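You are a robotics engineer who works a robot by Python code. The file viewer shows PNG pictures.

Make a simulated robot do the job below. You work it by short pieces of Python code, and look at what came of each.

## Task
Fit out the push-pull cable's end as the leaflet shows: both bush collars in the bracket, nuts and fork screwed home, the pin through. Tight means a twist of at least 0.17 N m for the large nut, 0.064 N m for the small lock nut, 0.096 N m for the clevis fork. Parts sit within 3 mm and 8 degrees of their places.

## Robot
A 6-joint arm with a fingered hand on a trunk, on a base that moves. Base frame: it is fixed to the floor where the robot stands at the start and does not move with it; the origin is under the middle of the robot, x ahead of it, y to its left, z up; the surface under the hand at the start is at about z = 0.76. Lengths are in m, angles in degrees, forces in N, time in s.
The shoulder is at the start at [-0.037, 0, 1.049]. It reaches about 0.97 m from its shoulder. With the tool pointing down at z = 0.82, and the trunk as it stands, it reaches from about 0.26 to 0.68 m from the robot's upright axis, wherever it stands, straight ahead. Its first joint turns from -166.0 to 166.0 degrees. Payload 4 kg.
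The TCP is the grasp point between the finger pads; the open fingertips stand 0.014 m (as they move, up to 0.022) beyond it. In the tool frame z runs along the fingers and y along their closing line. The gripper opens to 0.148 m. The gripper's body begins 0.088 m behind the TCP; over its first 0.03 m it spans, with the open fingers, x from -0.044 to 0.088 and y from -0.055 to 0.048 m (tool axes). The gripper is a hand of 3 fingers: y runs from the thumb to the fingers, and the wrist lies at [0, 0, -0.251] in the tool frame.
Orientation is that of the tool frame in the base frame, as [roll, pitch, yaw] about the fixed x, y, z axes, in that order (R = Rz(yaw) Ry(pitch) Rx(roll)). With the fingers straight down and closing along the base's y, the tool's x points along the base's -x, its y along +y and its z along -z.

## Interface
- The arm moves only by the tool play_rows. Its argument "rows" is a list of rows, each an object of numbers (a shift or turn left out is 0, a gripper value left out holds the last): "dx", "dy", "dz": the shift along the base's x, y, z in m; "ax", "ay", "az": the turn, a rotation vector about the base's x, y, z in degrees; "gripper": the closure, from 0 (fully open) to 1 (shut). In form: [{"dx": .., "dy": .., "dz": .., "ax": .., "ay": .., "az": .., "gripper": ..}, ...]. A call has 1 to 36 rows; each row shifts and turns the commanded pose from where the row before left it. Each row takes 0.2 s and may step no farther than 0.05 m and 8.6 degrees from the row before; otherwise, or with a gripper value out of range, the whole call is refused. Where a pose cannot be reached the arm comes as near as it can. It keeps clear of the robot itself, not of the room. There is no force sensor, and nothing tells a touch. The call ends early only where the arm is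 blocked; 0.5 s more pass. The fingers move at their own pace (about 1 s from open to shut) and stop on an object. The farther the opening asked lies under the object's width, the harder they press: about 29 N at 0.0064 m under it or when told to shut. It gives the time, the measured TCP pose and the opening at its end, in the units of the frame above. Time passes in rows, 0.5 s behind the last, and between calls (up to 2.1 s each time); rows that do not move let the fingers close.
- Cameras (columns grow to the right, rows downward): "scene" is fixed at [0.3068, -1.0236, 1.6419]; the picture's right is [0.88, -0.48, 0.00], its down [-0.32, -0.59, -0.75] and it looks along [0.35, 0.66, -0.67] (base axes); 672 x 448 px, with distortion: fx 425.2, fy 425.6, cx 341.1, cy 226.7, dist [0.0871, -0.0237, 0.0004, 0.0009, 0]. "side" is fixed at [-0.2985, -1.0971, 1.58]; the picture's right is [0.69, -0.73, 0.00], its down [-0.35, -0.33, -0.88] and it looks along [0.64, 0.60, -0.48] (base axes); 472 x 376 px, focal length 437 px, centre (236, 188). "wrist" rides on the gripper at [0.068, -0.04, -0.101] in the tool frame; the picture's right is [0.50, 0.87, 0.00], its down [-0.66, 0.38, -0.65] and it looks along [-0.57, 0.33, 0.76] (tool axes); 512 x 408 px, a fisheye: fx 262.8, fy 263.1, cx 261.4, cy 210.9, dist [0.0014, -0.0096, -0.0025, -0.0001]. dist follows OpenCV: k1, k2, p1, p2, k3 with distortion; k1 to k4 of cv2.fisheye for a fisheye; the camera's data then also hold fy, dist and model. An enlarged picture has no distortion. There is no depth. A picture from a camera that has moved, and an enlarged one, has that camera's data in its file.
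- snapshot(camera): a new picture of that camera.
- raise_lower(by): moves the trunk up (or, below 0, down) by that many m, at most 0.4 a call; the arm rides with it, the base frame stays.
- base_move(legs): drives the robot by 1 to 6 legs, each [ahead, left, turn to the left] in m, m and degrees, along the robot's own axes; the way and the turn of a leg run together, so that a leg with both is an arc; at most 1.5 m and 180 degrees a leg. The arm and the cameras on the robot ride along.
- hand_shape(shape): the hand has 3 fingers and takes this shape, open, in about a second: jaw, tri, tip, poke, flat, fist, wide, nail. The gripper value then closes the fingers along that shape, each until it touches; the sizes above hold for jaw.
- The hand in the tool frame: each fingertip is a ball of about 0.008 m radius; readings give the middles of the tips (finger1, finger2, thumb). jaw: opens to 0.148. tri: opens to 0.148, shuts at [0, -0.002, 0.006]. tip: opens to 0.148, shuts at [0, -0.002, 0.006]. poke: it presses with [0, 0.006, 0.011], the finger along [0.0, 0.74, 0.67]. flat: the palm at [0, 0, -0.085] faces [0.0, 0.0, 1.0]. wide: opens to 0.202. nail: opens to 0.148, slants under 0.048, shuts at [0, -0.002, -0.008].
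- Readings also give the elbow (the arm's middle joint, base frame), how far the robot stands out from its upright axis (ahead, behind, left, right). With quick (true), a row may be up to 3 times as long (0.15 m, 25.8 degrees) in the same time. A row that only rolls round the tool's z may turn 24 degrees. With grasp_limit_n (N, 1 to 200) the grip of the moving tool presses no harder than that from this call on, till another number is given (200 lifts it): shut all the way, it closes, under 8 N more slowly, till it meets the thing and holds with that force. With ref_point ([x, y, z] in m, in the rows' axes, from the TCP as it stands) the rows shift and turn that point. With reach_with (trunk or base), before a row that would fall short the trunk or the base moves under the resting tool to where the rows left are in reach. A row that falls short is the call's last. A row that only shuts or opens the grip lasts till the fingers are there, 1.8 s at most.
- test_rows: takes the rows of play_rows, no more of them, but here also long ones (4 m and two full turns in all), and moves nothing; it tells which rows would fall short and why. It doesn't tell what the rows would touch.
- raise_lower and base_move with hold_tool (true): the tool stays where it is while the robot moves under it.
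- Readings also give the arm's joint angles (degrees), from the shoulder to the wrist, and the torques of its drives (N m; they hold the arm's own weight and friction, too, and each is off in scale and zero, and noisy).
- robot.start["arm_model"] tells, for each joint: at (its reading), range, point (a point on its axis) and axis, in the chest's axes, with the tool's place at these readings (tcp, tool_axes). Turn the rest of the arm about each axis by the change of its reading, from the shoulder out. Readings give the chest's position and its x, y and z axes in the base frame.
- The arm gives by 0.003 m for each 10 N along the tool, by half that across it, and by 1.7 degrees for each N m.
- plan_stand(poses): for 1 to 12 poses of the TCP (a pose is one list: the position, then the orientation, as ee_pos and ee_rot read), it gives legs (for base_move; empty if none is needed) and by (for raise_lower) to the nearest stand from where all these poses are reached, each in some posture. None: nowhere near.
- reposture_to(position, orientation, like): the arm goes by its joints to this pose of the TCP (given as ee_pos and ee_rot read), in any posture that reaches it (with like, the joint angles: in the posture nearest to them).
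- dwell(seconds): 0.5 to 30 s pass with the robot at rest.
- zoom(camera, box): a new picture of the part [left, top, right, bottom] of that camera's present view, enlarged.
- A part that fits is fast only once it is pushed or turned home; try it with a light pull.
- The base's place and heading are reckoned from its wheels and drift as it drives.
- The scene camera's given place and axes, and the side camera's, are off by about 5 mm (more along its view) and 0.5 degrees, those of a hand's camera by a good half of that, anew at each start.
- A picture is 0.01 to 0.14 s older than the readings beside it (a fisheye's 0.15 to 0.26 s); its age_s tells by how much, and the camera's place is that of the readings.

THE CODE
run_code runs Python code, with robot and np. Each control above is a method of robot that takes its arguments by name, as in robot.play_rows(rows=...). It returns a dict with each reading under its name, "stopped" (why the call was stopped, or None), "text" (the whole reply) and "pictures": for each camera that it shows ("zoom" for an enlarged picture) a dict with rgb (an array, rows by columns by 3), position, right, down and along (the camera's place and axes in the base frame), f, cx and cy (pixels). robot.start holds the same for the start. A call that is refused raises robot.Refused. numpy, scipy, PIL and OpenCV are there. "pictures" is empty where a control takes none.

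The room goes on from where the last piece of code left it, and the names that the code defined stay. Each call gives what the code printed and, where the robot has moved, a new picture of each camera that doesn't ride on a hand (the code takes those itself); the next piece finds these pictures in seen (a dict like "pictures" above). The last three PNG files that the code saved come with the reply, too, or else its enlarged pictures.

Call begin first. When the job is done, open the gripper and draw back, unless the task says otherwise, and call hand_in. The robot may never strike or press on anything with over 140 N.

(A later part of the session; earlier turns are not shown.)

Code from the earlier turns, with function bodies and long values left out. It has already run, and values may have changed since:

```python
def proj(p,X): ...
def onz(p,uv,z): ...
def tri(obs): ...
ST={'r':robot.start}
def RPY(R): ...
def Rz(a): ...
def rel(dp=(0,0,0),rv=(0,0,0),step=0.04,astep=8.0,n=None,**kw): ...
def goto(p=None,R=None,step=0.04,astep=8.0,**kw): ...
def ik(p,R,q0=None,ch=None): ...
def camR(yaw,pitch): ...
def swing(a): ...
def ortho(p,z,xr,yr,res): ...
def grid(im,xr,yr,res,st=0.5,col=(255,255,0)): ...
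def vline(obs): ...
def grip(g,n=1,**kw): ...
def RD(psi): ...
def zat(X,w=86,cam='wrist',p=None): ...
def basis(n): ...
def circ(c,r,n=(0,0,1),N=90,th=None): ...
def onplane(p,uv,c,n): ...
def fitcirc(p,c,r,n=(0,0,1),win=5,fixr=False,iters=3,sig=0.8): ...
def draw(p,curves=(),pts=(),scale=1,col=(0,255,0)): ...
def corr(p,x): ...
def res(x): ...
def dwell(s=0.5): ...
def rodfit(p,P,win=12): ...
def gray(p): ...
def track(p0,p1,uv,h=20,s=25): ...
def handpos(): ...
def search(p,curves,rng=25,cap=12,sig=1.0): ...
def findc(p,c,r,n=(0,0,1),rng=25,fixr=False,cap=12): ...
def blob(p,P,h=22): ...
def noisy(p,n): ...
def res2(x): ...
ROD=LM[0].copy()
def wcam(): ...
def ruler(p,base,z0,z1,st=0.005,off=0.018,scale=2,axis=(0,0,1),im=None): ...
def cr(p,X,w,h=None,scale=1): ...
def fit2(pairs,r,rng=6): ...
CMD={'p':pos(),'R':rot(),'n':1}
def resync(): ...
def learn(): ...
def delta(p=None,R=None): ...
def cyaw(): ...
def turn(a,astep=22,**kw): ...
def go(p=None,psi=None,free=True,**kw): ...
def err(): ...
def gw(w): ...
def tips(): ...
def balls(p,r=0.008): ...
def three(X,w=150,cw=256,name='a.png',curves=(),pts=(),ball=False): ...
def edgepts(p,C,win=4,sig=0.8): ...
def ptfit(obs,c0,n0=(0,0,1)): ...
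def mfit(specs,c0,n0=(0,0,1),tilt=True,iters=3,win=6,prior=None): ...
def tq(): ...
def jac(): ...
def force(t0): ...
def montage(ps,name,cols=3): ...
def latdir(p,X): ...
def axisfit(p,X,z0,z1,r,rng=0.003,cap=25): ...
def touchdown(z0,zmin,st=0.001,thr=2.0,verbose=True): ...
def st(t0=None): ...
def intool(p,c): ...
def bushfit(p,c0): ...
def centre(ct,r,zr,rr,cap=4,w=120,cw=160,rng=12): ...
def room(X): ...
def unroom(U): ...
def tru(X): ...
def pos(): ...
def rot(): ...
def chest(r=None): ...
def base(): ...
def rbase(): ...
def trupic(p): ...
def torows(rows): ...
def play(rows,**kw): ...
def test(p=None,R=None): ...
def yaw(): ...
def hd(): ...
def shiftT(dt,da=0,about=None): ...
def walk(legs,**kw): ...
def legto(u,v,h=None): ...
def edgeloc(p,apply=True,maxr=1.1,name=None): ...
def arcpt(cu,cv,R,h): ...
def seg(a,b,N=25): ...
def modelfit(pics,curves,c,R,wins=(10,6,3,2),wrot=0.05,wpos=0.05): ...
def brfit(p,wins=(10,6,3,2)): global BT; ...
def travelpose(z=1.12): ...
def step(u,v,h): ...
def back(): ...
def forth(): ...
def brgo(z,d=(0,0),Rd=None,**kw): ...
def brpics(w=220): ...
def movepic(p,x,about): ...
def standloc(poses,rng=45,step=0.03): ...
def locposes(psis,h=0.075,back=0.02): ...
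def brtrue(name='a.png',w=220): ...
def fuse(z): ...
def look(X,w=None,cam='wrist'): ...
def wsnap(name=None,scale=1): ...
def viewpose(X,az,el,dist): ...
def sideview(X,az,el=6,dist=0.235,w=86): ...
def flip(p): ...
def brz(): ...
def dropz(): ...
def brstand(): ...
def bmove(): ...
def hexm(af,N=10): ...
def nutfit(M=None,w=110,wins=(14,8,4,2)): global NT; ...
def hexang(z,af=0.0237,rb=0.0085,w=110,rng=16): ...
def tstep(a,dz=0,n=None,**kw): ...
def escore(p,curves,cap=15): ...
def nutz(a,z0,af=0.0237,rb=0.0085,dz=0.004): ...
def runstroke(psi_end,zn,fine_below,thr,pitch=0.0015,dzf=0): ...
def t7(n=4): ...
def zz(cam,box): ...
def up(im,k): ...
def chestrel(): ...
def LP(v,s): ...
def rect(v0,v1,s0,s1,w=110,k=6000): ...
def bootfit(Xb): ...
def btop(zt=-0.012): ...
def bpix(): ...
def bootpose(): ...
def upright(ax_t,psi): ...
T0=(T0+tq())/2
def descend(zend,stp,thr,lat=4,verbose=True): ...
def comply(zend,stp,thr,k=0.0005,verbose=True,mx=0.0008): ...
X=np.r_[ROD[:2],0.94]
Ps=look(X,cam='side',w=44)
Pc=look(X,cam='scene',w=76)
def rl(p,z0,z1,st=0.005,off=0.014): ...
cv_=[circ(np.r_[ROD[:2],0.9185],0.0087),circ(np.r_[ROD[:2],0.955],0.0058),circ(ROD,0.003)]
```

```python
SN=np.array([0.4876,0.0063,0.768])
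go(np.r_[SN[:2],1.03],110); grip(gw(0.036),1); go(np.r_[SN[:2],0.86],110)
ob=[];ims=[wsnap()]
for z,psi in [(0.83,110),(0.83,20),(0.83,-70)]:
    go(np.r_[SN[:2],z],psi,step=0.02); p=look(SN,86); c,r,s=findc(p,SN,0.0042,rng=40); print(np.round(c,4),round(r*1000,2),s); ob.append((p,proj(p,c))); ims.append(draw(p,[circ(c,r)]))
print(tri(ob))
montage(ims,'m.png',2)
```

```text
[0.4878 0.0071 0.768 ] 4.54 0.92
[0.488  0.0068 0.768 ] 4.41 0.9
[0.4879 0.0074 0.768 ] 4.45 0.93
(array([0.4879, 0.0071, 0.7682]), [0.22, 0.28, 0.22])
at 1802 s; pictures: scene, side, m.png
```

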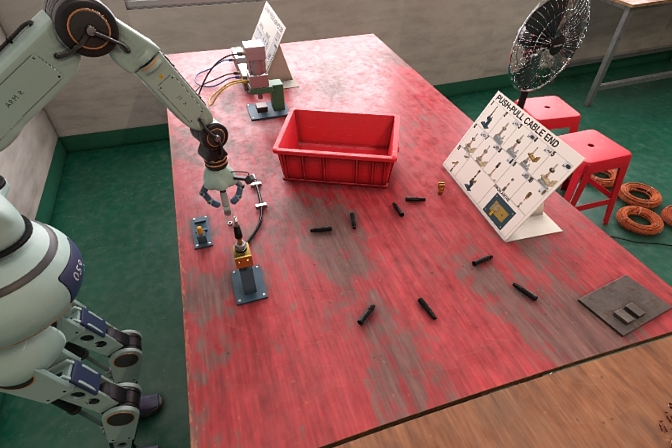

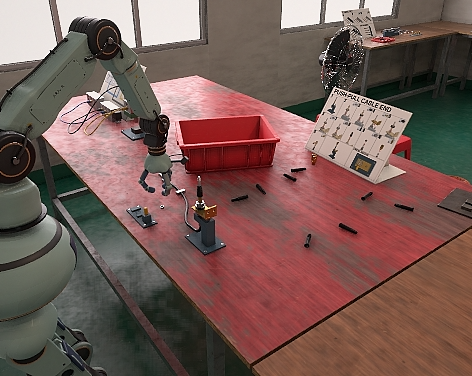

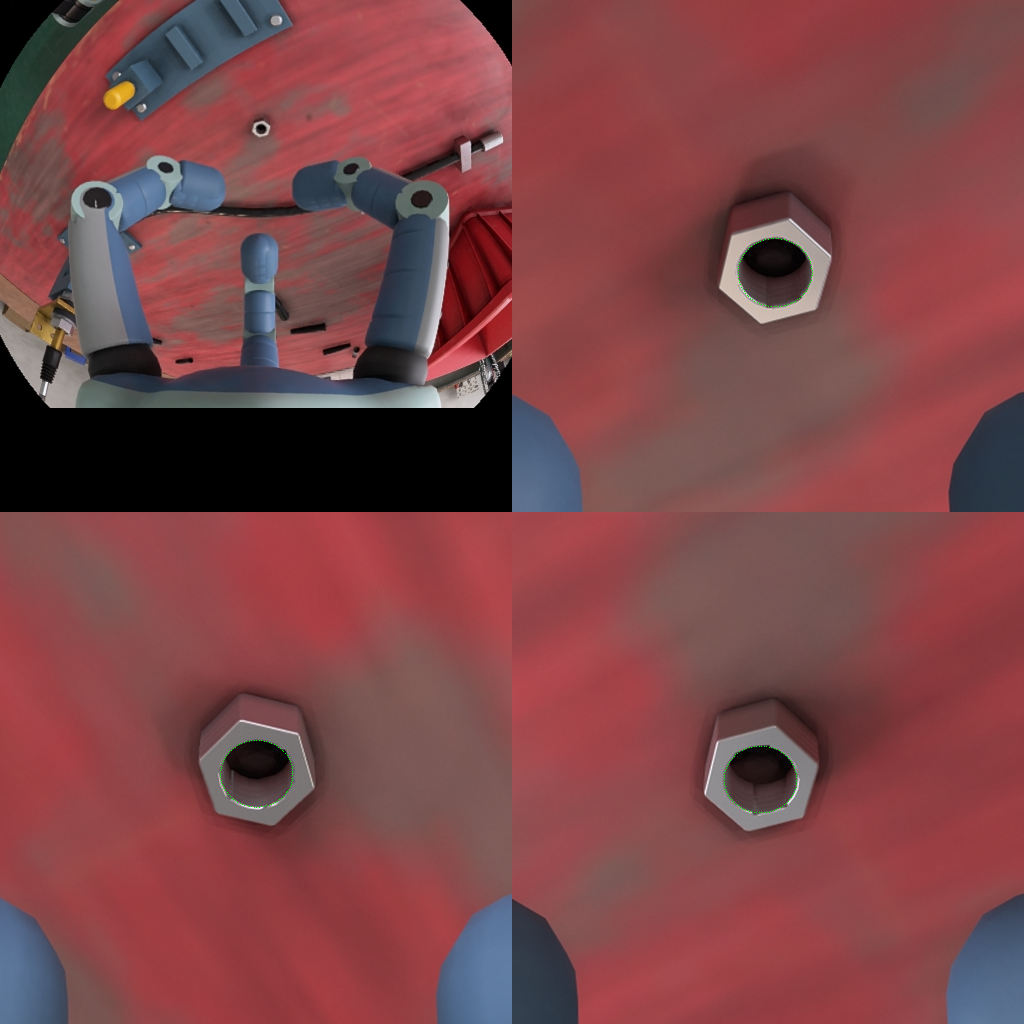

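```python
SN=np.array([0.4879,0.0071,0.7682])
def hexfit(p,X,afs,rng=8):
    best=None
    for af in afs:
        for a in np.arange(0,60,4):
            sh,sc=search(p,[X+C@Rz(a).T for C in hexm(af,6)],rng=rng,cap=10)
            if best is None or sc>best[0]: best=(sc,a,sh,af)
    c0=onz(p,proj(p,X)+best[2],X[2]); af=best[3]
    c,R,q=modelfit([p],[hexm(af)],c0,Rz(best[1]),wins=(4,3,2),wrot=0.4,wpos=0.5)
    return RPY(R)[2]%60,c,af,q,draw(p,[c+C@R.T for C in hexm(af)])
ims=[]
for p,_ in ob:
    a,c,af,q,im=hexfit(p,SN,[0.012,0.0125,0.013,0.0135]); print(round(a,1),c,af,q); ims.append(im)
montage(ims,'m.png',3)
```

```text
35.4 [0.4873 0.0075 0.7692] 0.0125 1.0
36.1 [0.4889 0.0078 0.7706] 0.0125 1.0
35.9 [0.4889 0.0065 0.7707] 0.0125 1.0
at 1802 s; pictures: m.png
```

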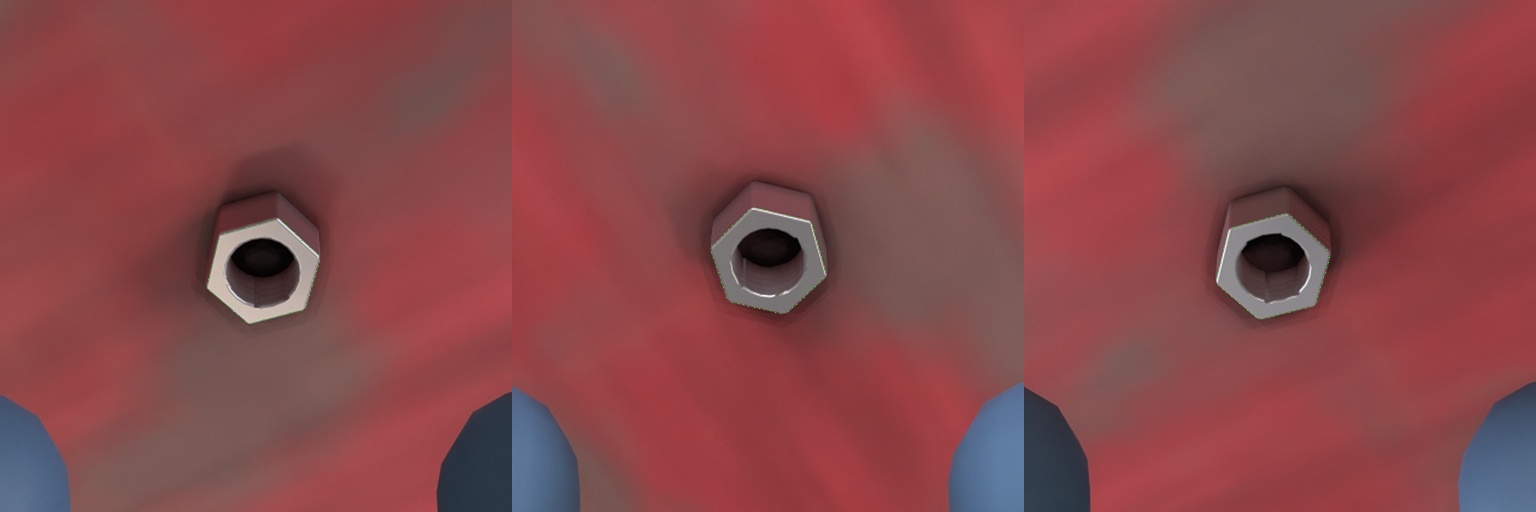

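```python
grip(gw(0.024),2)
go(np.r_[SN[:2],0.80],125.8,step=0.02); go(np.r_[SN[:2],0.775],125.8,step=0.012)
p=look(SN,86); c,r,s=findc(p,SN,0.0045,rng=20,fixr=True); print(c,np.round(intool(p,c)*1000,1),err()[0])
T0=touchdown(0.764,0.753,thr=1.6)
p=look(SN,86); c,r,s=findc(p,SN,0.0045,rng=20,fixr=True); print(c,np.round(intool(p,c)*1000,1),err()[0])
three(SN,130,200,name='m.png');
```

```text
[0.4879 0.0075 0.7682] [-1.1 -0.1  8. ] [0.1 1.4 1. ]
0.7631 [0.3 2.5 0.6] [-0.   0.1  0.6]
0.7621 [-0.4  2.4  0.5] [ 0.1 -0.4  0.1]
0.7611 [0.2 0.  0.7] [-0.1  0.1 -0.2]
0.7601 [-0.8  1.2  1.1] [-0.1 -0.2  0. ]
0.7591 [-1.2  0.2  1. ] [-0.1 -0.2  0.3]
0.7581 [-1.2  0.2  1.7] [ 0.1 -1.1  3.6]
[0.4873 0.0069 0.7682] [-0.4 -0.5 -8.5] [-1.2  0.2  1.7]
at 1816 s; pictures: scene, side, m.png
```

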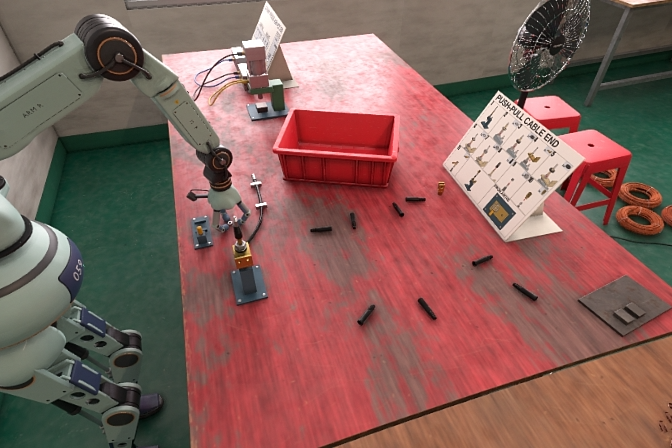

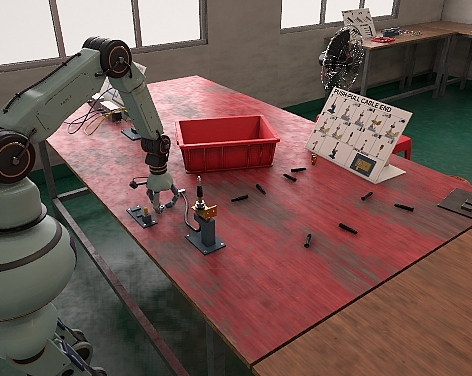

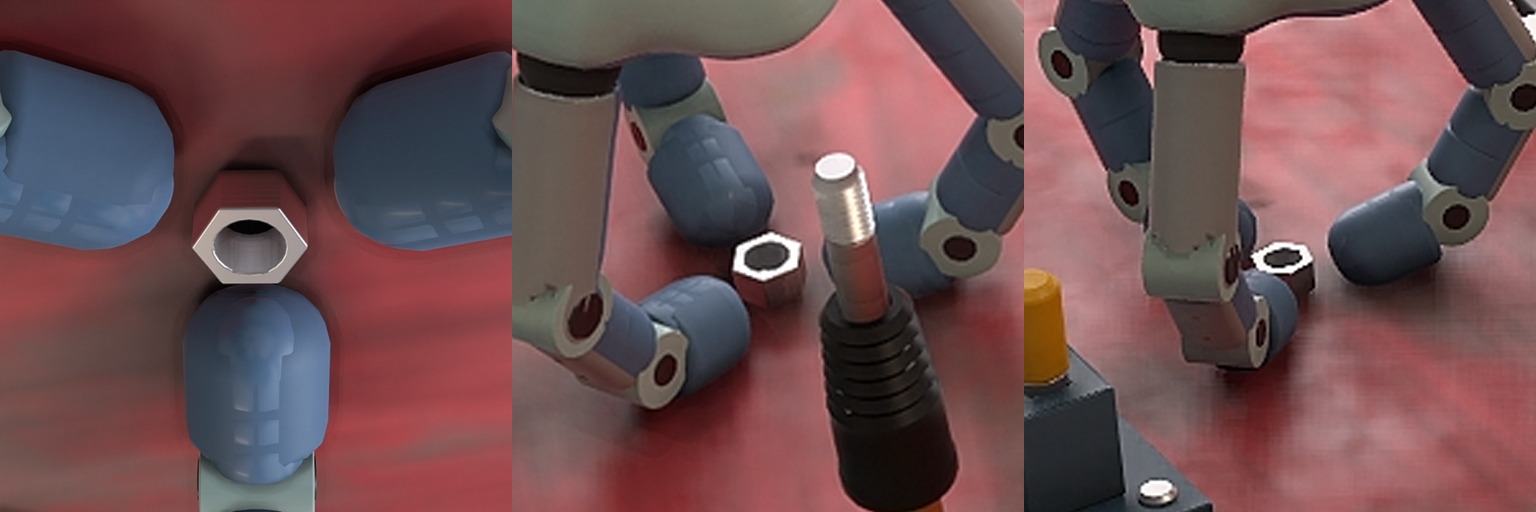

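```python
grip(1.0,2,grasp_limit_n=5); dwell(); st(T0)
def npix(zt=-0.0085):
    X=pos()+rot()@np.array([0,0,zt]); p=look(X,90); c,r,s=findc(p,X,0.0045,rng=30,fixr=True); return np.round(intool(p,c)*1000,2),s,draw(p,[circ(c,r)])
L=[npix()]
rel((0,0,0.016),step=0.008); dwell(); L.append(npix()); st(T0)
dwell(10); L.append(npix())
for l in L: print(l[:2])
X=pos()
montage([l[2] for l in L]+[look(X,cam='scene',w=45),look(X,cam='side',w=32)],'m.png',3)
```

```text
0.0118 [[10.6, 5.5, -9.0], [-11.1, 4.8, -8.6], [-0.2, -12.9, -8.9]] [0.1 0.1 0.3] [-0.  -0.1  2.9]
0.0115 [[10.6, 5.5, -9.0], [-11.1, 4.8, -8.6], [-0.2, -12.9, -8.9]] [-0.1  0.2  0.3] [ 0.  -0.1  0.5]
(array([-1.07,  0.18, -7.84]), np.float64(0.91))
(array([ 0.25, -0.27, -8.7 ]), np.float64(0.91))
(array([ 0.44, -0.28, -8.7 ]), np.float64(0.91))
at 1829 s; pictures: scene, side, m.png
```

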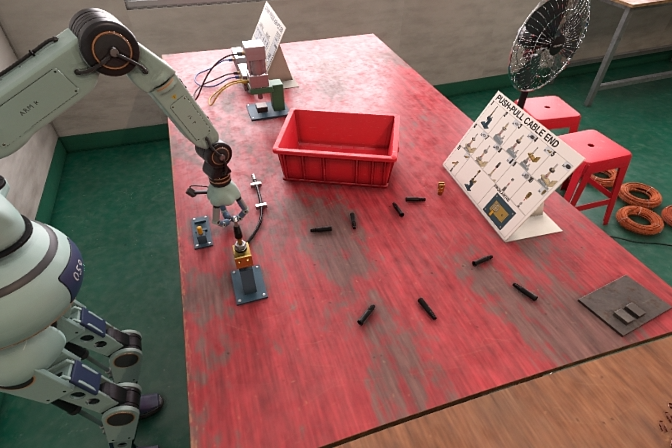

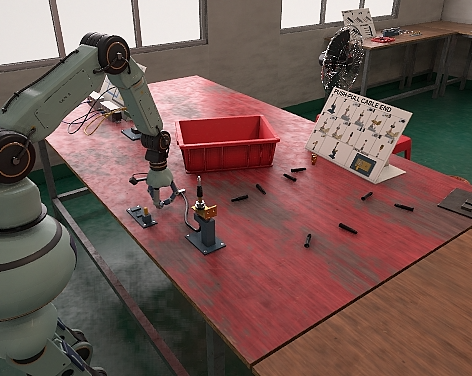

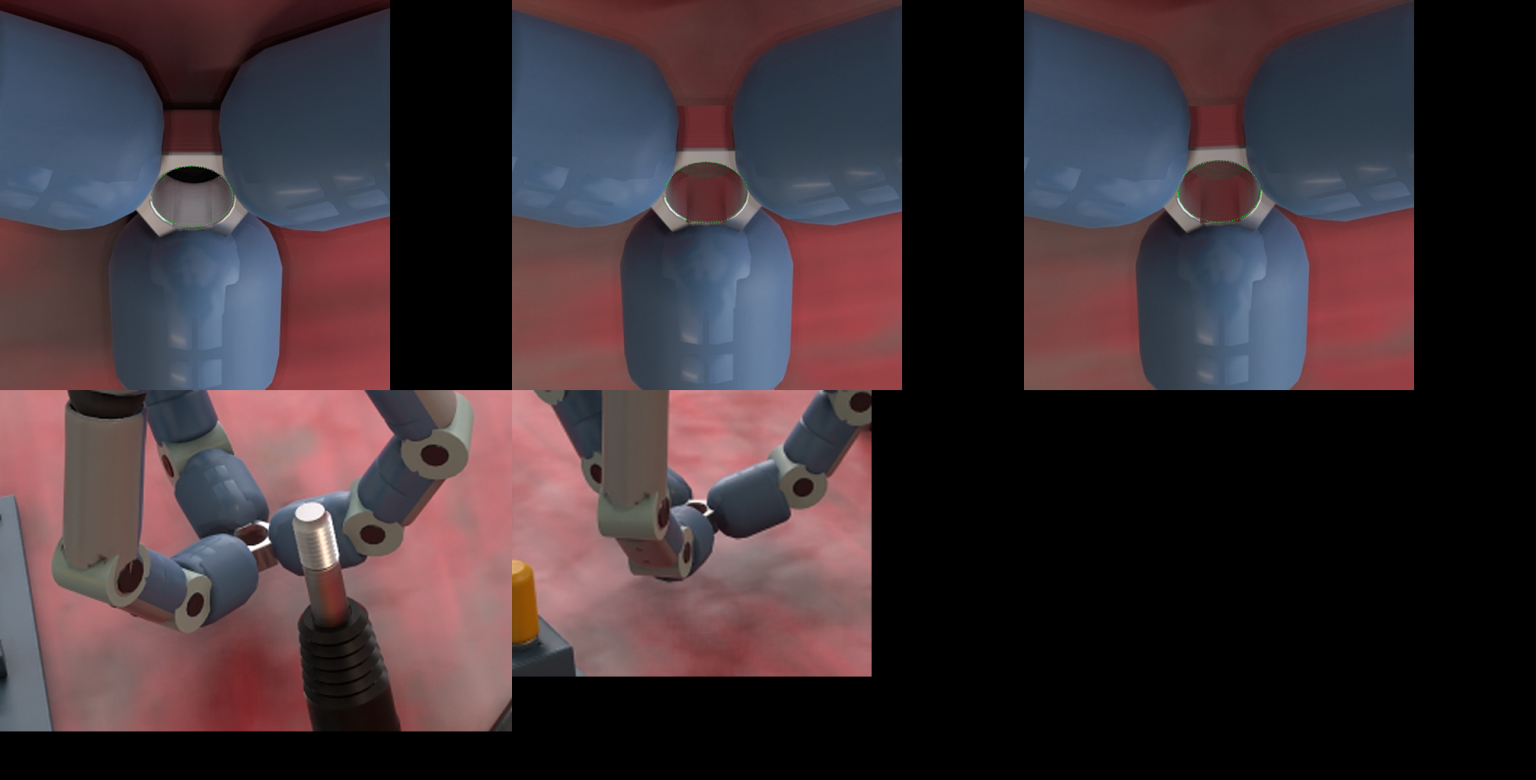

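```python
go(np.r_[SN[:2],1.01],110,step=0.04); go(ROD+[0,0,0.02],110); go(ROD+[0,0,0.004],110,step=0.008)
print(npix()[:2])
CN=np.array([0.0002,-0.0003,-0.0085])
e,ims,ct=centre(CN,0.0045,(0.957,0.968),0.0037,cap=10,w=110,cw=160,rng=10)
montage(ims+[look(ROD,cam='side',w=32)],'m.png',3)
```

```text
(array([-0.1 , -0.3 , -8.37]), np.float64(0.8))
off [-0.16  0.03] tool [-0.1 -0.3 -8.4] 0.89 0.87 3.8 cmd [ 0.4592 -0.2324  0.9879]
at 1835 s; pictures: scene, side, m.png
```

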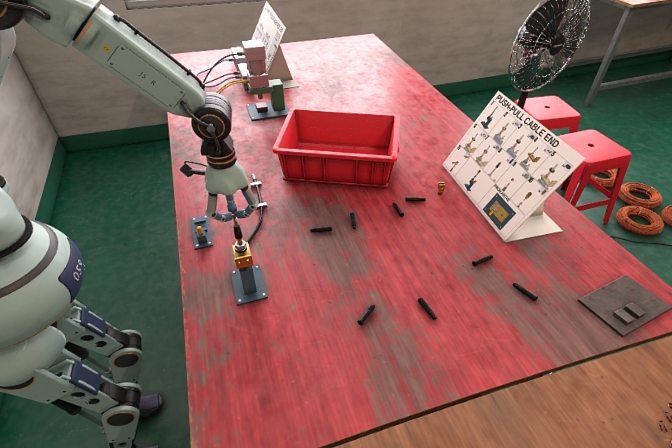

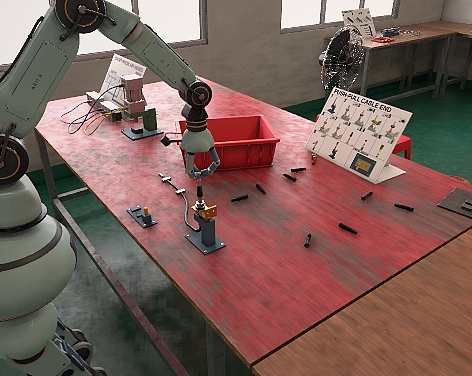

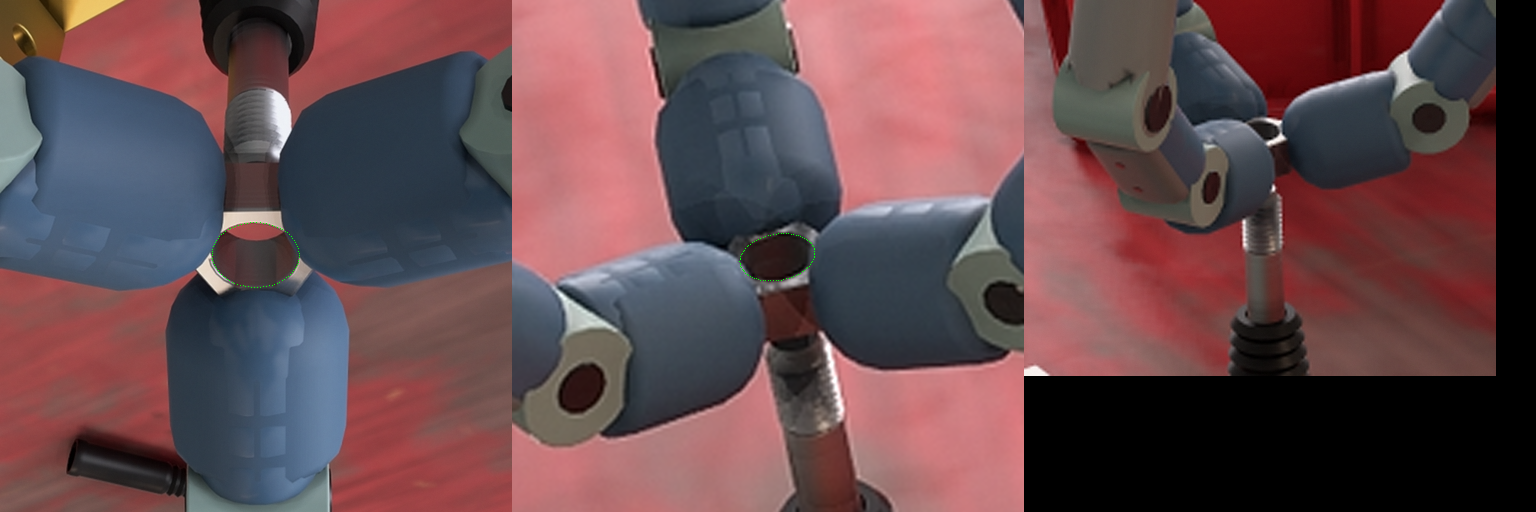

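```python
T0=tq(); dwell(); T0=(T0+tq())/2
ims=[]
for i in range(10):
    rel((0,0,-0.001)); dwell(); F=force(T0)
    e,im,ct=centre(CN,0.0045,(0.957,0.968),0.0037,cap=10,w=110,cw=160,rng=10); print('   ',np.round(F,1),pos()[2])
    if F[2]>1.2: break
    if CMD['p'][2]>0.9845 and np.linalg.norm(e)>0.0005: rel((-e[0]*0.7,-e[1]*0.7,0))
montage(im+[look(ROD,cam='side',w=32)],'m.png',3)
```

```text
off [ 0.01 -0.1 ] tool [-0.7  0.  -7.7] 0.95 0.86 3.8 cmd [ 0.4592 -0.2324  0.9869]
    [ 0.1 -0.   0.2] 0.9860041175646288
off [ 0.04 -0.11] tool [ 0.  -0.4 -8.7] 0.95 0.85 3.75 cmd [ 0.4592 -0.2324  0.9859]
    [-0.  -0.3  0.1] 0.9859041175646288
off [ 0.01 -0.07] tool [-0.3 -0.2 -8.3] 0.94 0.85 3.75 cmd [ 0.4592 -0.2324  0.9849]
    [0. 0. 0.] 0.9850041175646288
off [-0.13  0.05] tool [ 0.  -0.4 -8.5] 0.9 0.85 3.8 cmd [ 0.4592 -0.2324  0.9839]
    [ 0.1  0.1 -0. ] 0.9840041175646288
off [-0.18  0.06] tool [-0.7 -0.  -7.6] 0.91 0.89 3.8 cmd [ 0.4592 -0.2324  0.9829]
    [ 0.1 -0.   0.5] 0.9825041175646289
off [-0.15  0.04] tool [-0.3 -0.2 -8.1] 0.93 0.84 3.8 cmd [ 0.4592 -0.2324  0.9819]
    [-0.2 -0.2  0.7] 0.9819041175646288
off [-0.14  0.04] tool [-0.2 -0.3 -8.2] 0.9 0.87 3.8 cmd [ 0.4592 -0.2324  0.9809]
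    [ 0.1 -0.   0.1] 0.9808041175646288
off [-0.3   0.24] tool [-0.4 -0.1 -8. ] 0.91 0.82 3.75 cmd [ 0.4592 -0.2324  0.9799]
    [-0.  -0.   0.2] 0.9788041175646288
off [-0.21  0.24] tool [ 0.8 -0.8 -9.5] 0.89 0.83 3.75 cmd [ 0.4592 -0.2324  0.9789]
    [ 0.  -0.1  0.2] 0.9795041175646289
off [-0.42  0.3 ] tool [-0.2 -0.3 -7.9] 0.84 0.83 3.75 cmd [ 0.4592 -0.2324  0.9779]
    [-0.   0.2  0.3] 0.9767041175646288
at 1845 s; pictures: scene, side, m.png
```

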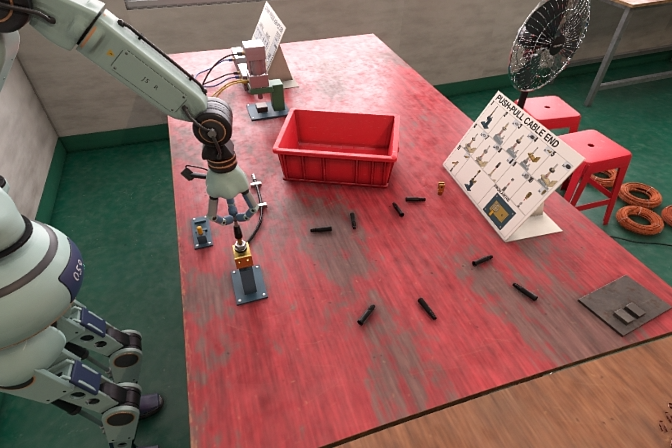

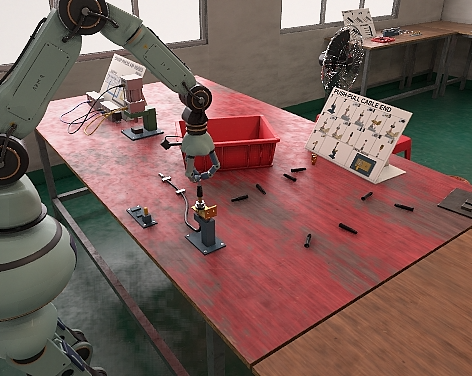

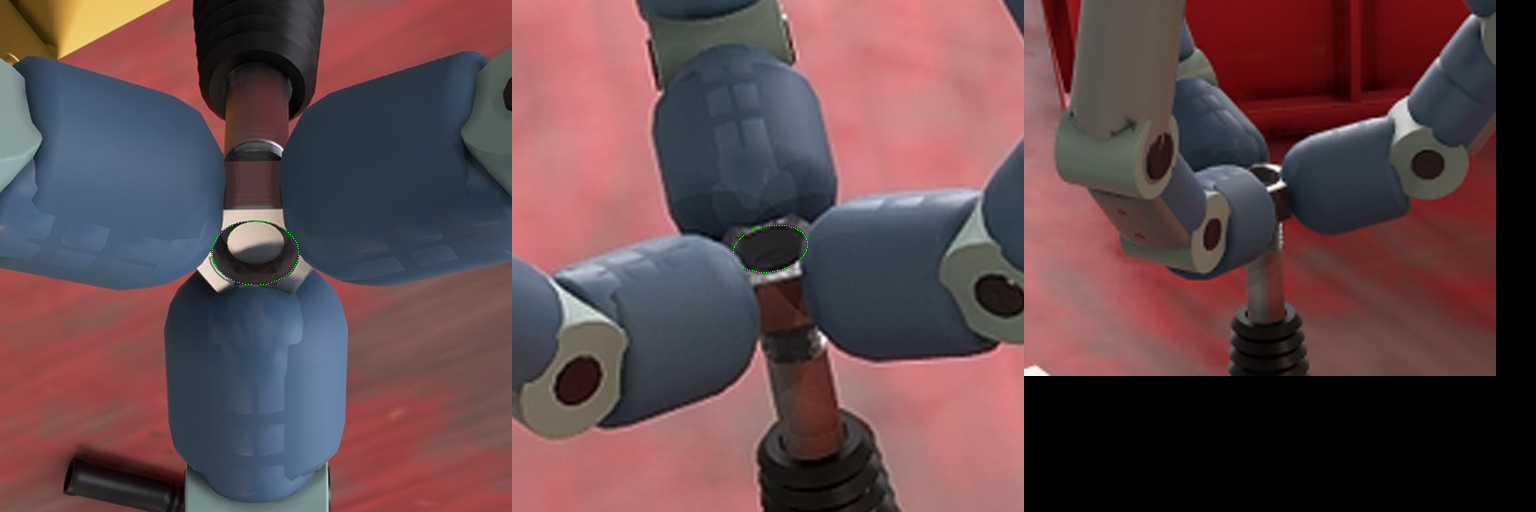

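```python
for i in range(8):
    rel((0,0,-0.001)); dwell(); F=force(T0)
    print(round(CMD['p'][2],4),np.round(F,1),round(pos()[2],4),npix()[:2])
    if F[2]>1.2: break
three(pos()+[0,0,0.004],110,160,name='m.png');
```

```text
0.9769 [ 0.4 -0.1  0.4] 0.9759 (array([-0.38, -0.19, -7.78]), np.float64(0.79))
0.9759 [ 1.  -1.  -1.5] 0.976 (array([ 0.79, -0.76, -8.98]), np.float64(0.79))
0.9749 [ 2.8 -1.4 -2.1] 0.9759 (array([ 0.45, -0.52, -8.98]), np.float64(0.82))
0.9739 [ 1.5 -0.7  0.4] 0.9748 (array([-0.61, -0.05, -8.11]), np.float64(0.85))
0.9729 [ 3.  -1.8 -0.2] 0.9745 (array([-1.01,  0.16, -8.1 ]), np.float64(0.85))
0.9719 [ 1.6 -0.8  2.2] 0.9738 (array([-1.16,  0.15, -8.37]), np.float64(0.87))
at 1851 s; pictures: scene, side, m.png
```

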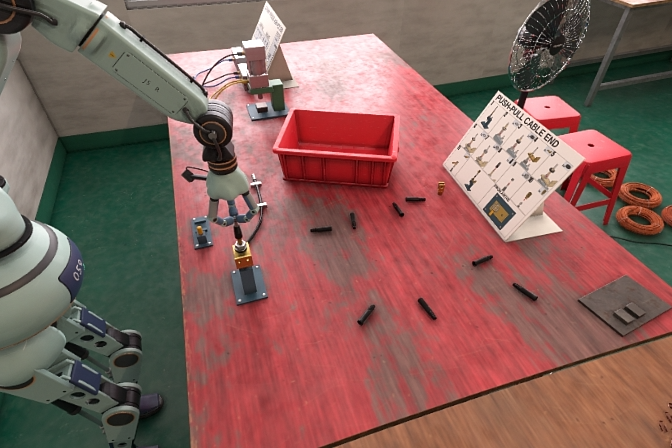

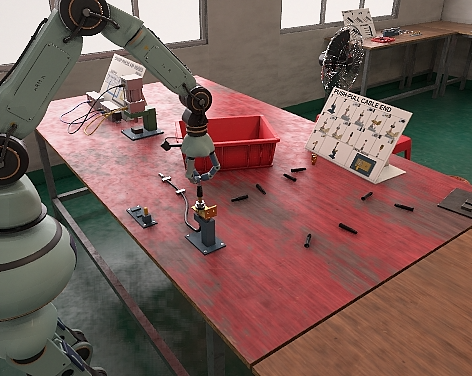

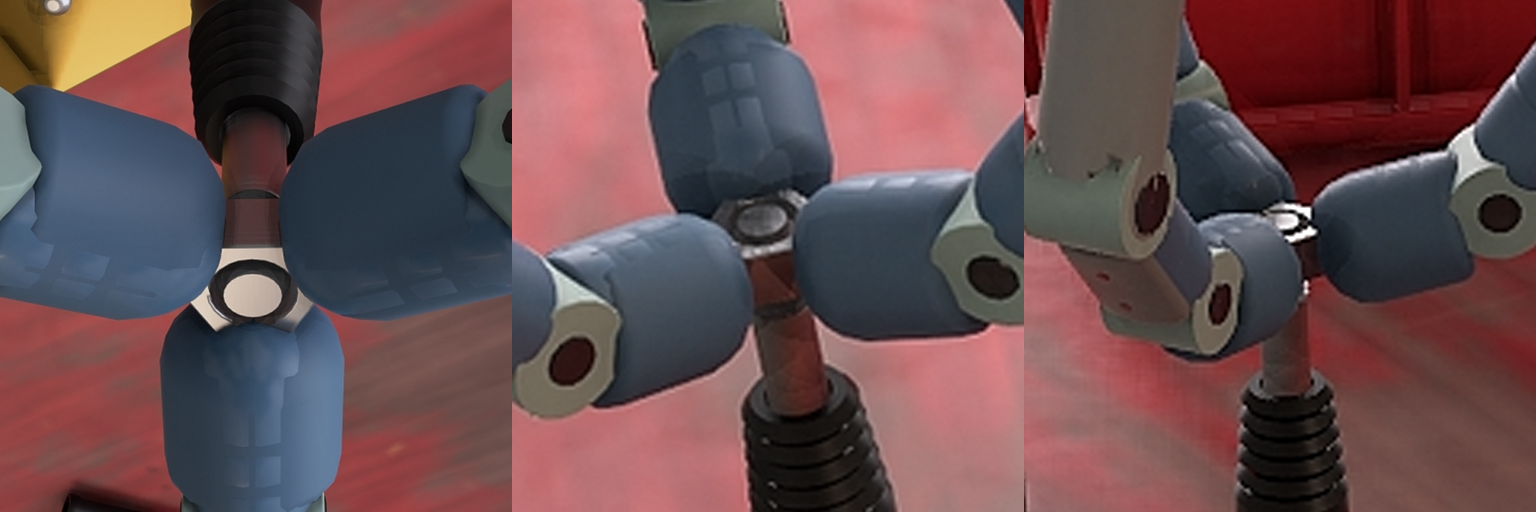

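```python
rel((0.0004,-0.0002,0.001)); dwell(); print(np.round(force(T0),1),tq()[6])
def snz(z0=None,a=None):
    return nutz(((cyaw()-30)%60) if a is None else a,z0,af=0.0127,rb=0.0045,dz=0.003)
print(snz(0.9835))
for i in range(5):
    F=tstep(-40,-0.00014)
    if abs(tq()[6])>0.08: break
print(npix()[:2],snz(0.983))
three(pos()+[0,0,0.004],110,160,name='m.png');
```

```text
[ 0.8 -0.2  1.9] 0.06
[(np.float64(0.9837), np.float64(0.5)), (np.float64(0.9834), np.float64(0.55))]
psi 70.0 z 0.9727 t7 0.01 F [ 0.6 -1.1  2.2] w 0.0113 lag -0.07
psi 30.0 z 0.9726 t7 0.01 F [ 0.7 -1.   2.7] w 0.0113 lag 0.13
psi -10.0 z 0.9725 t7 0.05 F [-1.9 -3.8  2. ] w 0.0112 lag -0.17
psi -50.0 z 0.9723 t7 0.0 F [-0.8 -0.3  2.5] w 0.011 lag 0.13
psi -90.0 z 0.9722 t7 0.05 F [-0.5 -0.3  2.7] w 0.011 lag 0.13
(array([-0.78,  0.3 , -8.25]), np.float64(0.89)) [(np.float64(0.9834), np.float64(0.59)), (np.float64(0.9833), np.float64(0.43))]
at 1859 s; pictures: scene, side, m.png
```

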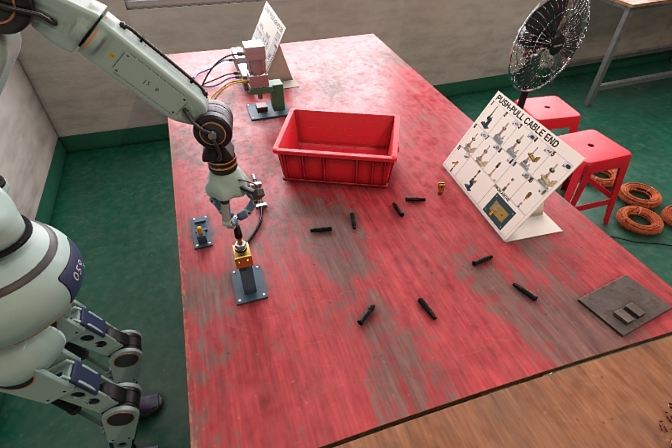

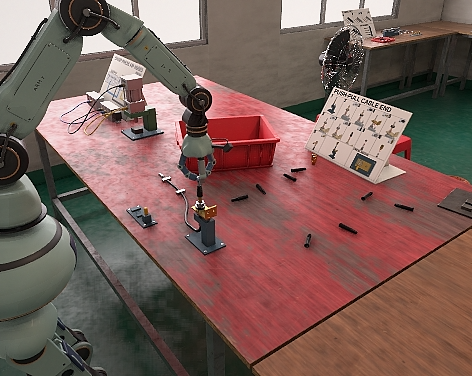

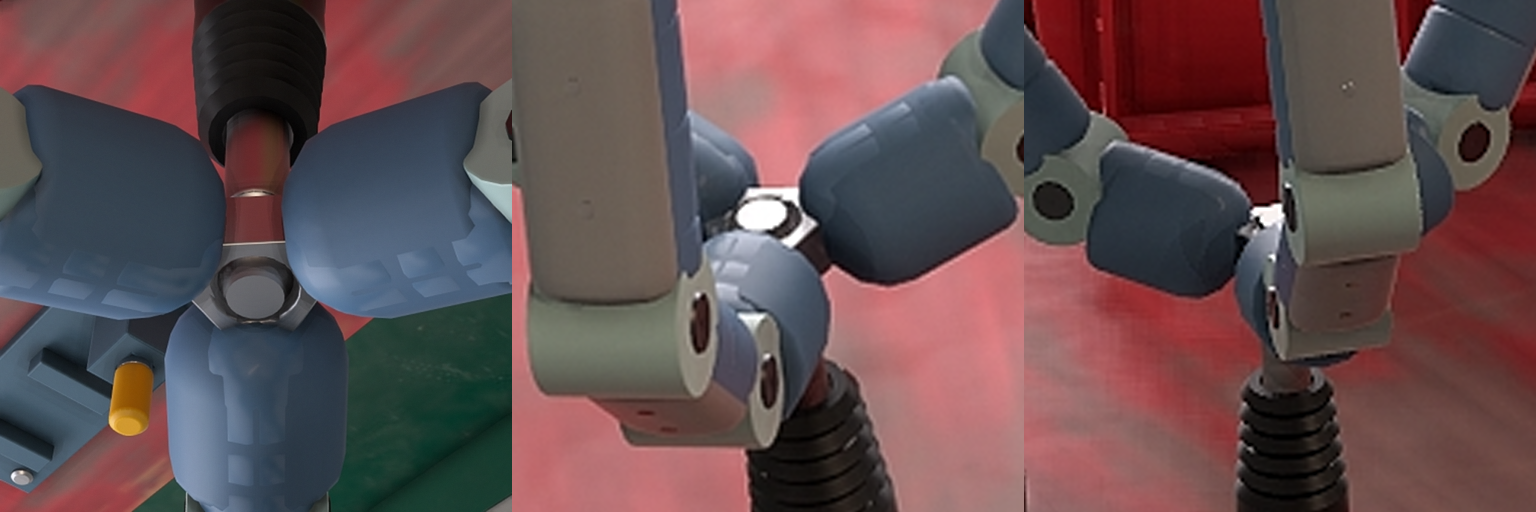

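```python
AXS=CMD['p'][:2].copy(); print(AXS)
def snmeas(z0):
    X=np.r_[ROD[:2],z0]; p=look(X,86)
    a,c,af,q,im=hexfit(p,X,[0.0127],rng=12)
    zz_=nutz(a,z0,af=0.0127,rb=0.0045,dz=0.002)
    return a,zz_,q,im
grip(gw(0.024),2); rel((0,0,0.0012)); turn(200); dwell()
a,zs,q,im=snmeas(0.983); print(a,zs,q,cyaw())
turn(100); dwell(); print(cyaw(),ST['r']['joint angles'])
a,zs,q,im2=snmeas(0.983); print(a,zs,q)
montage([im,im2,look(ROD,cam='side',w=24)],'m.png',3)
```

```text
[ 0.4596 -0.2326]
3.684515780662403 [(np.float64(0.983), np.float64(0.89)), (np.float64(0.9832), np.float64(0.95))] 0.8484848484848485 109.98495238353351
209.98495284182349 [8.6, 28.2, 0.0, 105.6, 1.1, 41.7, -139.8]
4.305650136530156 [(np.float64(0.9834), np.float64(0.99)), (np.float64(0.9832), np.float64(0.95))] 1.0
at 1865 s; pictures: scene, side, m.png
```

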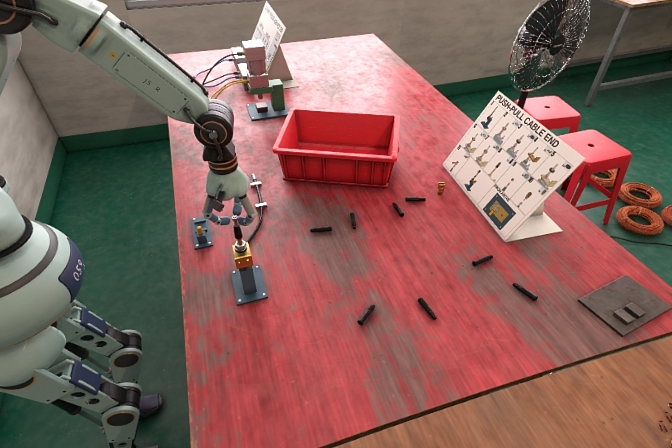

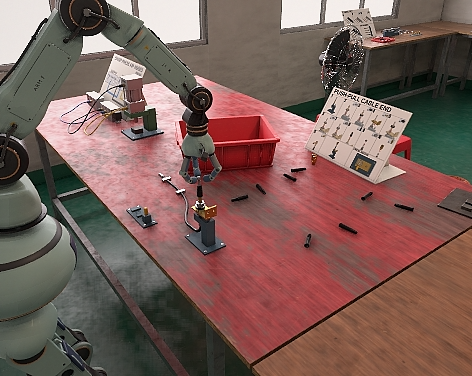

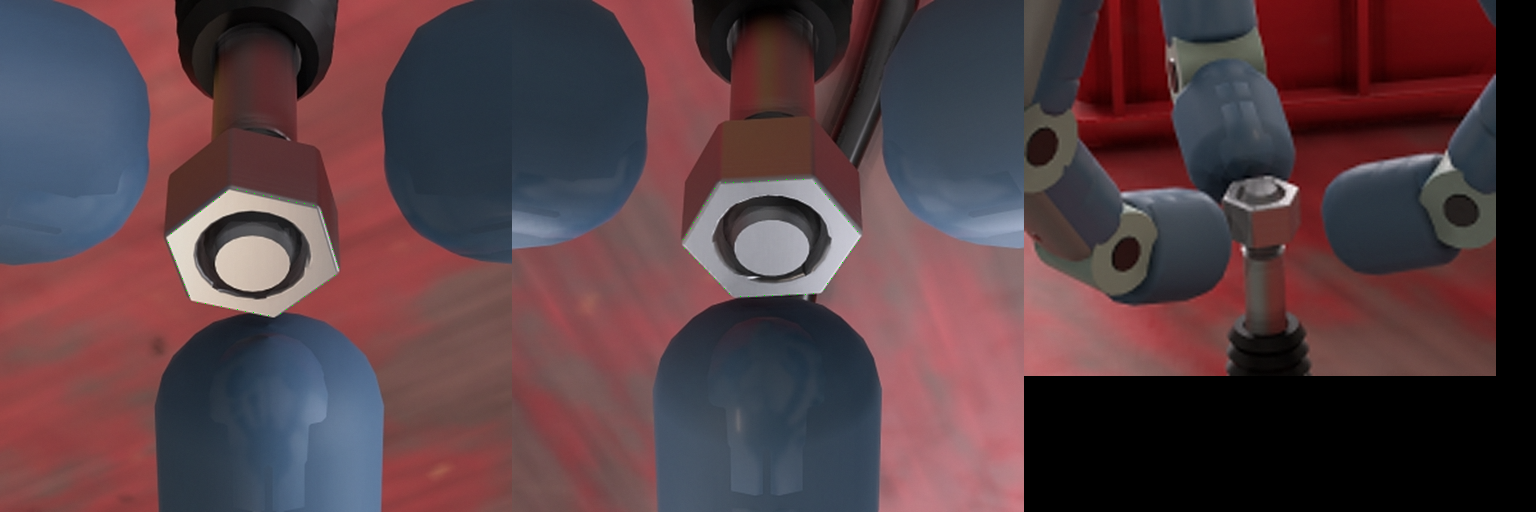

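```python
ZN=0.9832; AN_=4.2; LOG=[]
def snstroke(N=6,thr=0.075,stp=30,pitch=0.00125,end=-96,verbose=False):
    global ZN,AN_,T0
    psi=30+AN_+180
    while psi>238: psi-=60
    while psi+60<=238: psi+=60
    go(np.r_[AXS,ZN-0.0115],psi,step=0.005); T0=tq(); dwell(); T0=(T0+tq())/2
    grip(gw(0.018),1,grasp_limit_n=N); grip(gw(0.014),1); grip(gw(0.004),2); dwell()
    F=force(T0); print('grip',ST['r']['grip_width'],np.round(F,1),'psi',round(psi,1))
    ts=[]; hit=False; tot=0
    while cyaw()-stp>=end:
        n=int(np.ceil(stp/15)); play([dict(az=-stp/n,dz=-pitch*stp/360/n)]*n); dwell(); tot+=stp
        t=tq()[6]; F=force(T0)
        if t>thr-0.02: t=(t+2*t7(2))/3
        ts.append((round(float(t),3),round(float(F[2]),1),round(float(np.hypot(*F[:2])),1)))
        if t>thr or np.linalg.norm(F)>9: hit=True; break
    print(ts); return hit,tot
def snrelease(tot,pitch=0.00125):
    global ZN,AN_
    pe=cyaw(); grip(gw(0.024),2); turn(210-cyaw()); dwell()
    a,zs,q,im=snmeas(ZN-pitch*tot/360); ZN=float(np.mean([z[0] for z in zs])); AN_=a
    print('nut',round(a,1),'lag',round((a-(pe-30)+30)%60-30,1),zs,round(q,2)); return im
ims=[]
for k in range(2):
    hit,tot=snstroke()
    if hit: break
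    ims.append(snrelease(tot))
montage(ims+[look(ROD,cam='side',w=24)],'m.png',3)
```

```text
grip 0.0108 [-1.3  0.3  0.3] psi 214.2
[(0.01, -0.5, 0.2), (-0.02, 0.2, 0.5), (0.02, 1.0, 0.7), (0.0, 0.3, 0.6), (-0.02, 0.1, 1.8), (-0.02, 0.3, 1.8), (-0.02, 0.8, 2.3), (0.01, 1.1, 0.9), (-0.03, 0.9, 0.1), (0.0, 0.7, 0.2)]
nut 8.6 lag 4.4 [(np.float64(0.9823), np.float64(0.92)), (np.float64(0.9824), np.float64(0.89))] 0.91
grip 0.0111 [-0.7 -0.1  1.4] psi 218.6
[(-0.01, -0.4, 0.8), (0.0, -0.3, 0.6), (0.0, -0.3, 1.2), (-0.01, -0.3, 0.9), (0.01, -0.1, 1.3), (0.0, 0.3, 0.5), (0.0, 1.0, 3.8), (0.01, 1.7, 2.6), (0.0, 1.0, 0.7), (-0.02, 1.5, 1.7)]
nut 13.7 lag 5.1 [(np.float64(0.981), np.float64(0.85)), (np.float64(0.9812), np.float64(0.86))] 0.95
at 1912 s; pictures: scene, side, m.png
```

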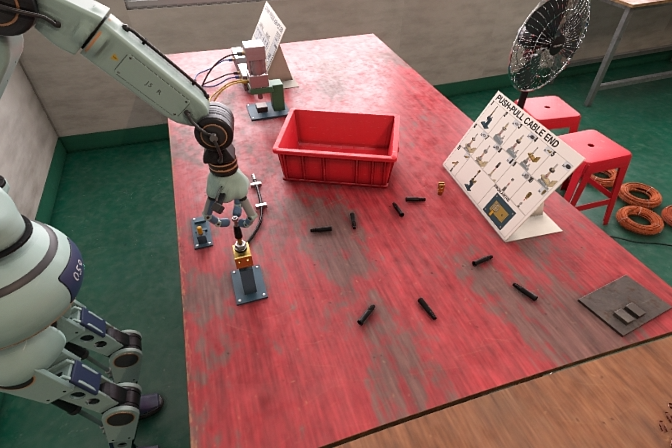

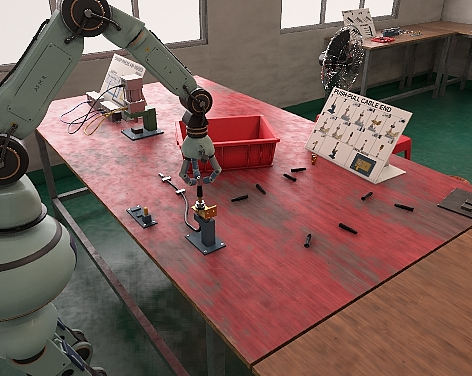

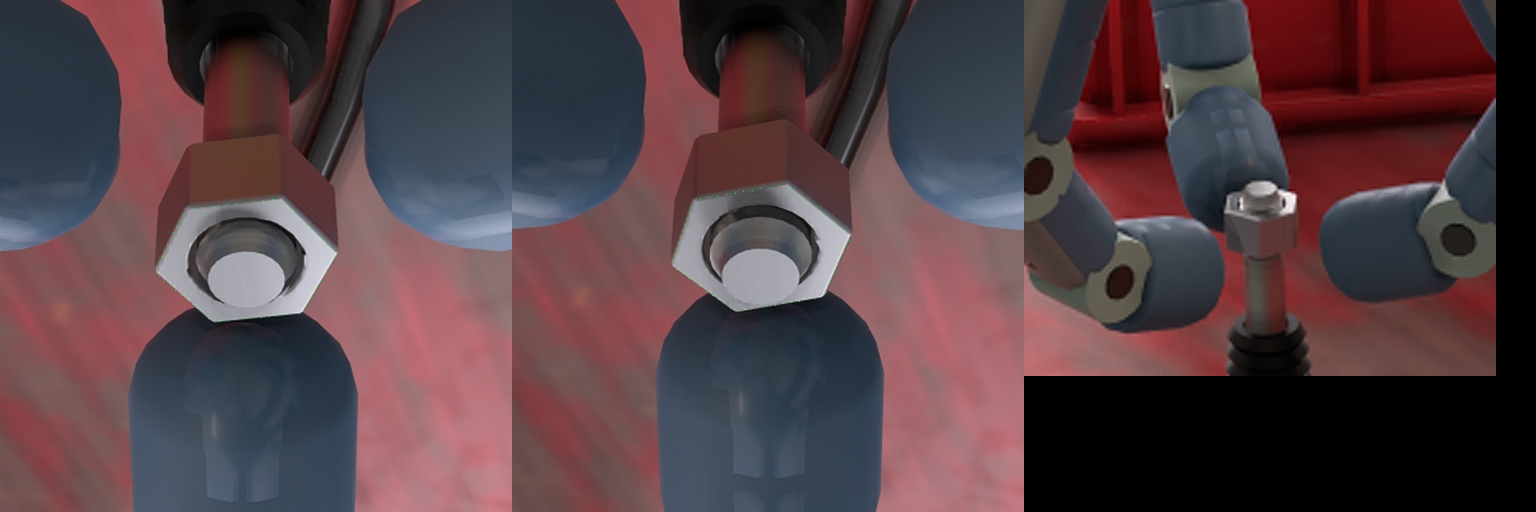

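```python
ims=[]
for k in range(5):
    hit,tot=snstroke(thr=0.045,stp=20)
    if hit: break
    ims.append(snrelease(tot))
print(hit,tot,cyaw())
montage(ims[-1:]+[look(pos()+[0,0,0.008],100),look(ROD,cam='side',w=24),look(ROD,cam='scene',w=36)],'m.png',2)
```

```text
grip 0.011 [ 0.3 -1.5 -2.1] psi 223.7
[(0.01, -0.6, 0.4), (0.0, -0.3, 0.5), (0.01, -0.6, 1.5), (-0.01, -0.5, 0.5), (-0.02, -0.9, 0.4), (0.0, -1.3, 3.0), (0.0, -0.8, 1.0), (-0.01, -1.3, 3.2), (-0.02, -0.2, 0.7), (0.0, -0.1, 1.0), (-0.02, -0.6, 0.6), (0.0, -0.8, 0.7), (0.0, -0.4, 0.2), (0.0, 0.4, 2.1), (-0.02, -0.1, 0.3)]
nut 20.3 lag 6.5 [(np.float64(0.9803), np.float64(0.83)), (np.float64(0.98), np.float64(0.84))] 0.86
grip 0.0089 [-0.3 -0.2 -0.6] psi 230.3
[(0.0, -0.1, 0.3), (-0.02, 0.1, 1.0), (-0.02, -0.3, 0.3), (-0.02, 0.3, 0.3), (-0.01, -0.7, 0.5), (0.0, -0.7, 3.7), (-0.02, -0.0, 0.5), (0.01, 0.1, 0.5), (0.02, -0.5, 1.0), (0.01, 0.6, 1.3), (0.01, -1.2, 1.0), (0.01, -1.3, 1.2), (0.02, -1.0, 0.9), (-0.01, -0.8, 1.1), (0.0, -1.4, 0.6), (0.01, -1.0, 1.2)]
nut 4.7 lag 4.4 [(np.float64(0.9788), np.float64(0.77)), (np.float64(0.9792), np.float64(0.79))] 0.85
grip 0.0112 [-1.3 -0.2  0.3] psi 214.7
[(0.0, -0.7, 1.0), (-0.03, -0.6, 1.2), (-0.03, -0.4, 0.3), (-0.01, -1.6, 0.3), (0.01, -0.8, 0.3), (-0.03, -0.8, 0.8), (-0.03, -4.1, 3.0), (0.0, -1.1, 0.9), (0.01, -3.4, 3.5), (0.01, -0.2, 3.7), (0.0, -0.8, 1.9), (-0.01, -0.4, 1.5), (-0.03, 0.6, 3.3), (0.02, 2.2, 3.7), (0.01, -0.2, 3.4)]
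nut 10.9 lag 6.3 [(np.float64(0.9777), np.float64(0.78)), (np.float64(0.978), np.float64(0.75))] 0.91
grip 0.0138 [-1.4  1.6  1.1] psi 220.9
[(0.02, 1.5, 3.0), (-0.02, -0.5, 0.2), (-0.01, -0.3, 0.5), (-0.01, -0.3, 0.2), (0.0, -0.8, 0.9), (0.02, -0.3, 0.1), (-0.01, 0.2, 0.8), (0.0, 0.0, 0.3), (0.01, 0.7, 1.4), (0.0, 0.1, 1.6), (0.037, 0.3, 0.8), (0.07, 0.7, 2.3)]
True 240 -19.053066295755066
at 2026 s; pictures: scene, side, m.png
```

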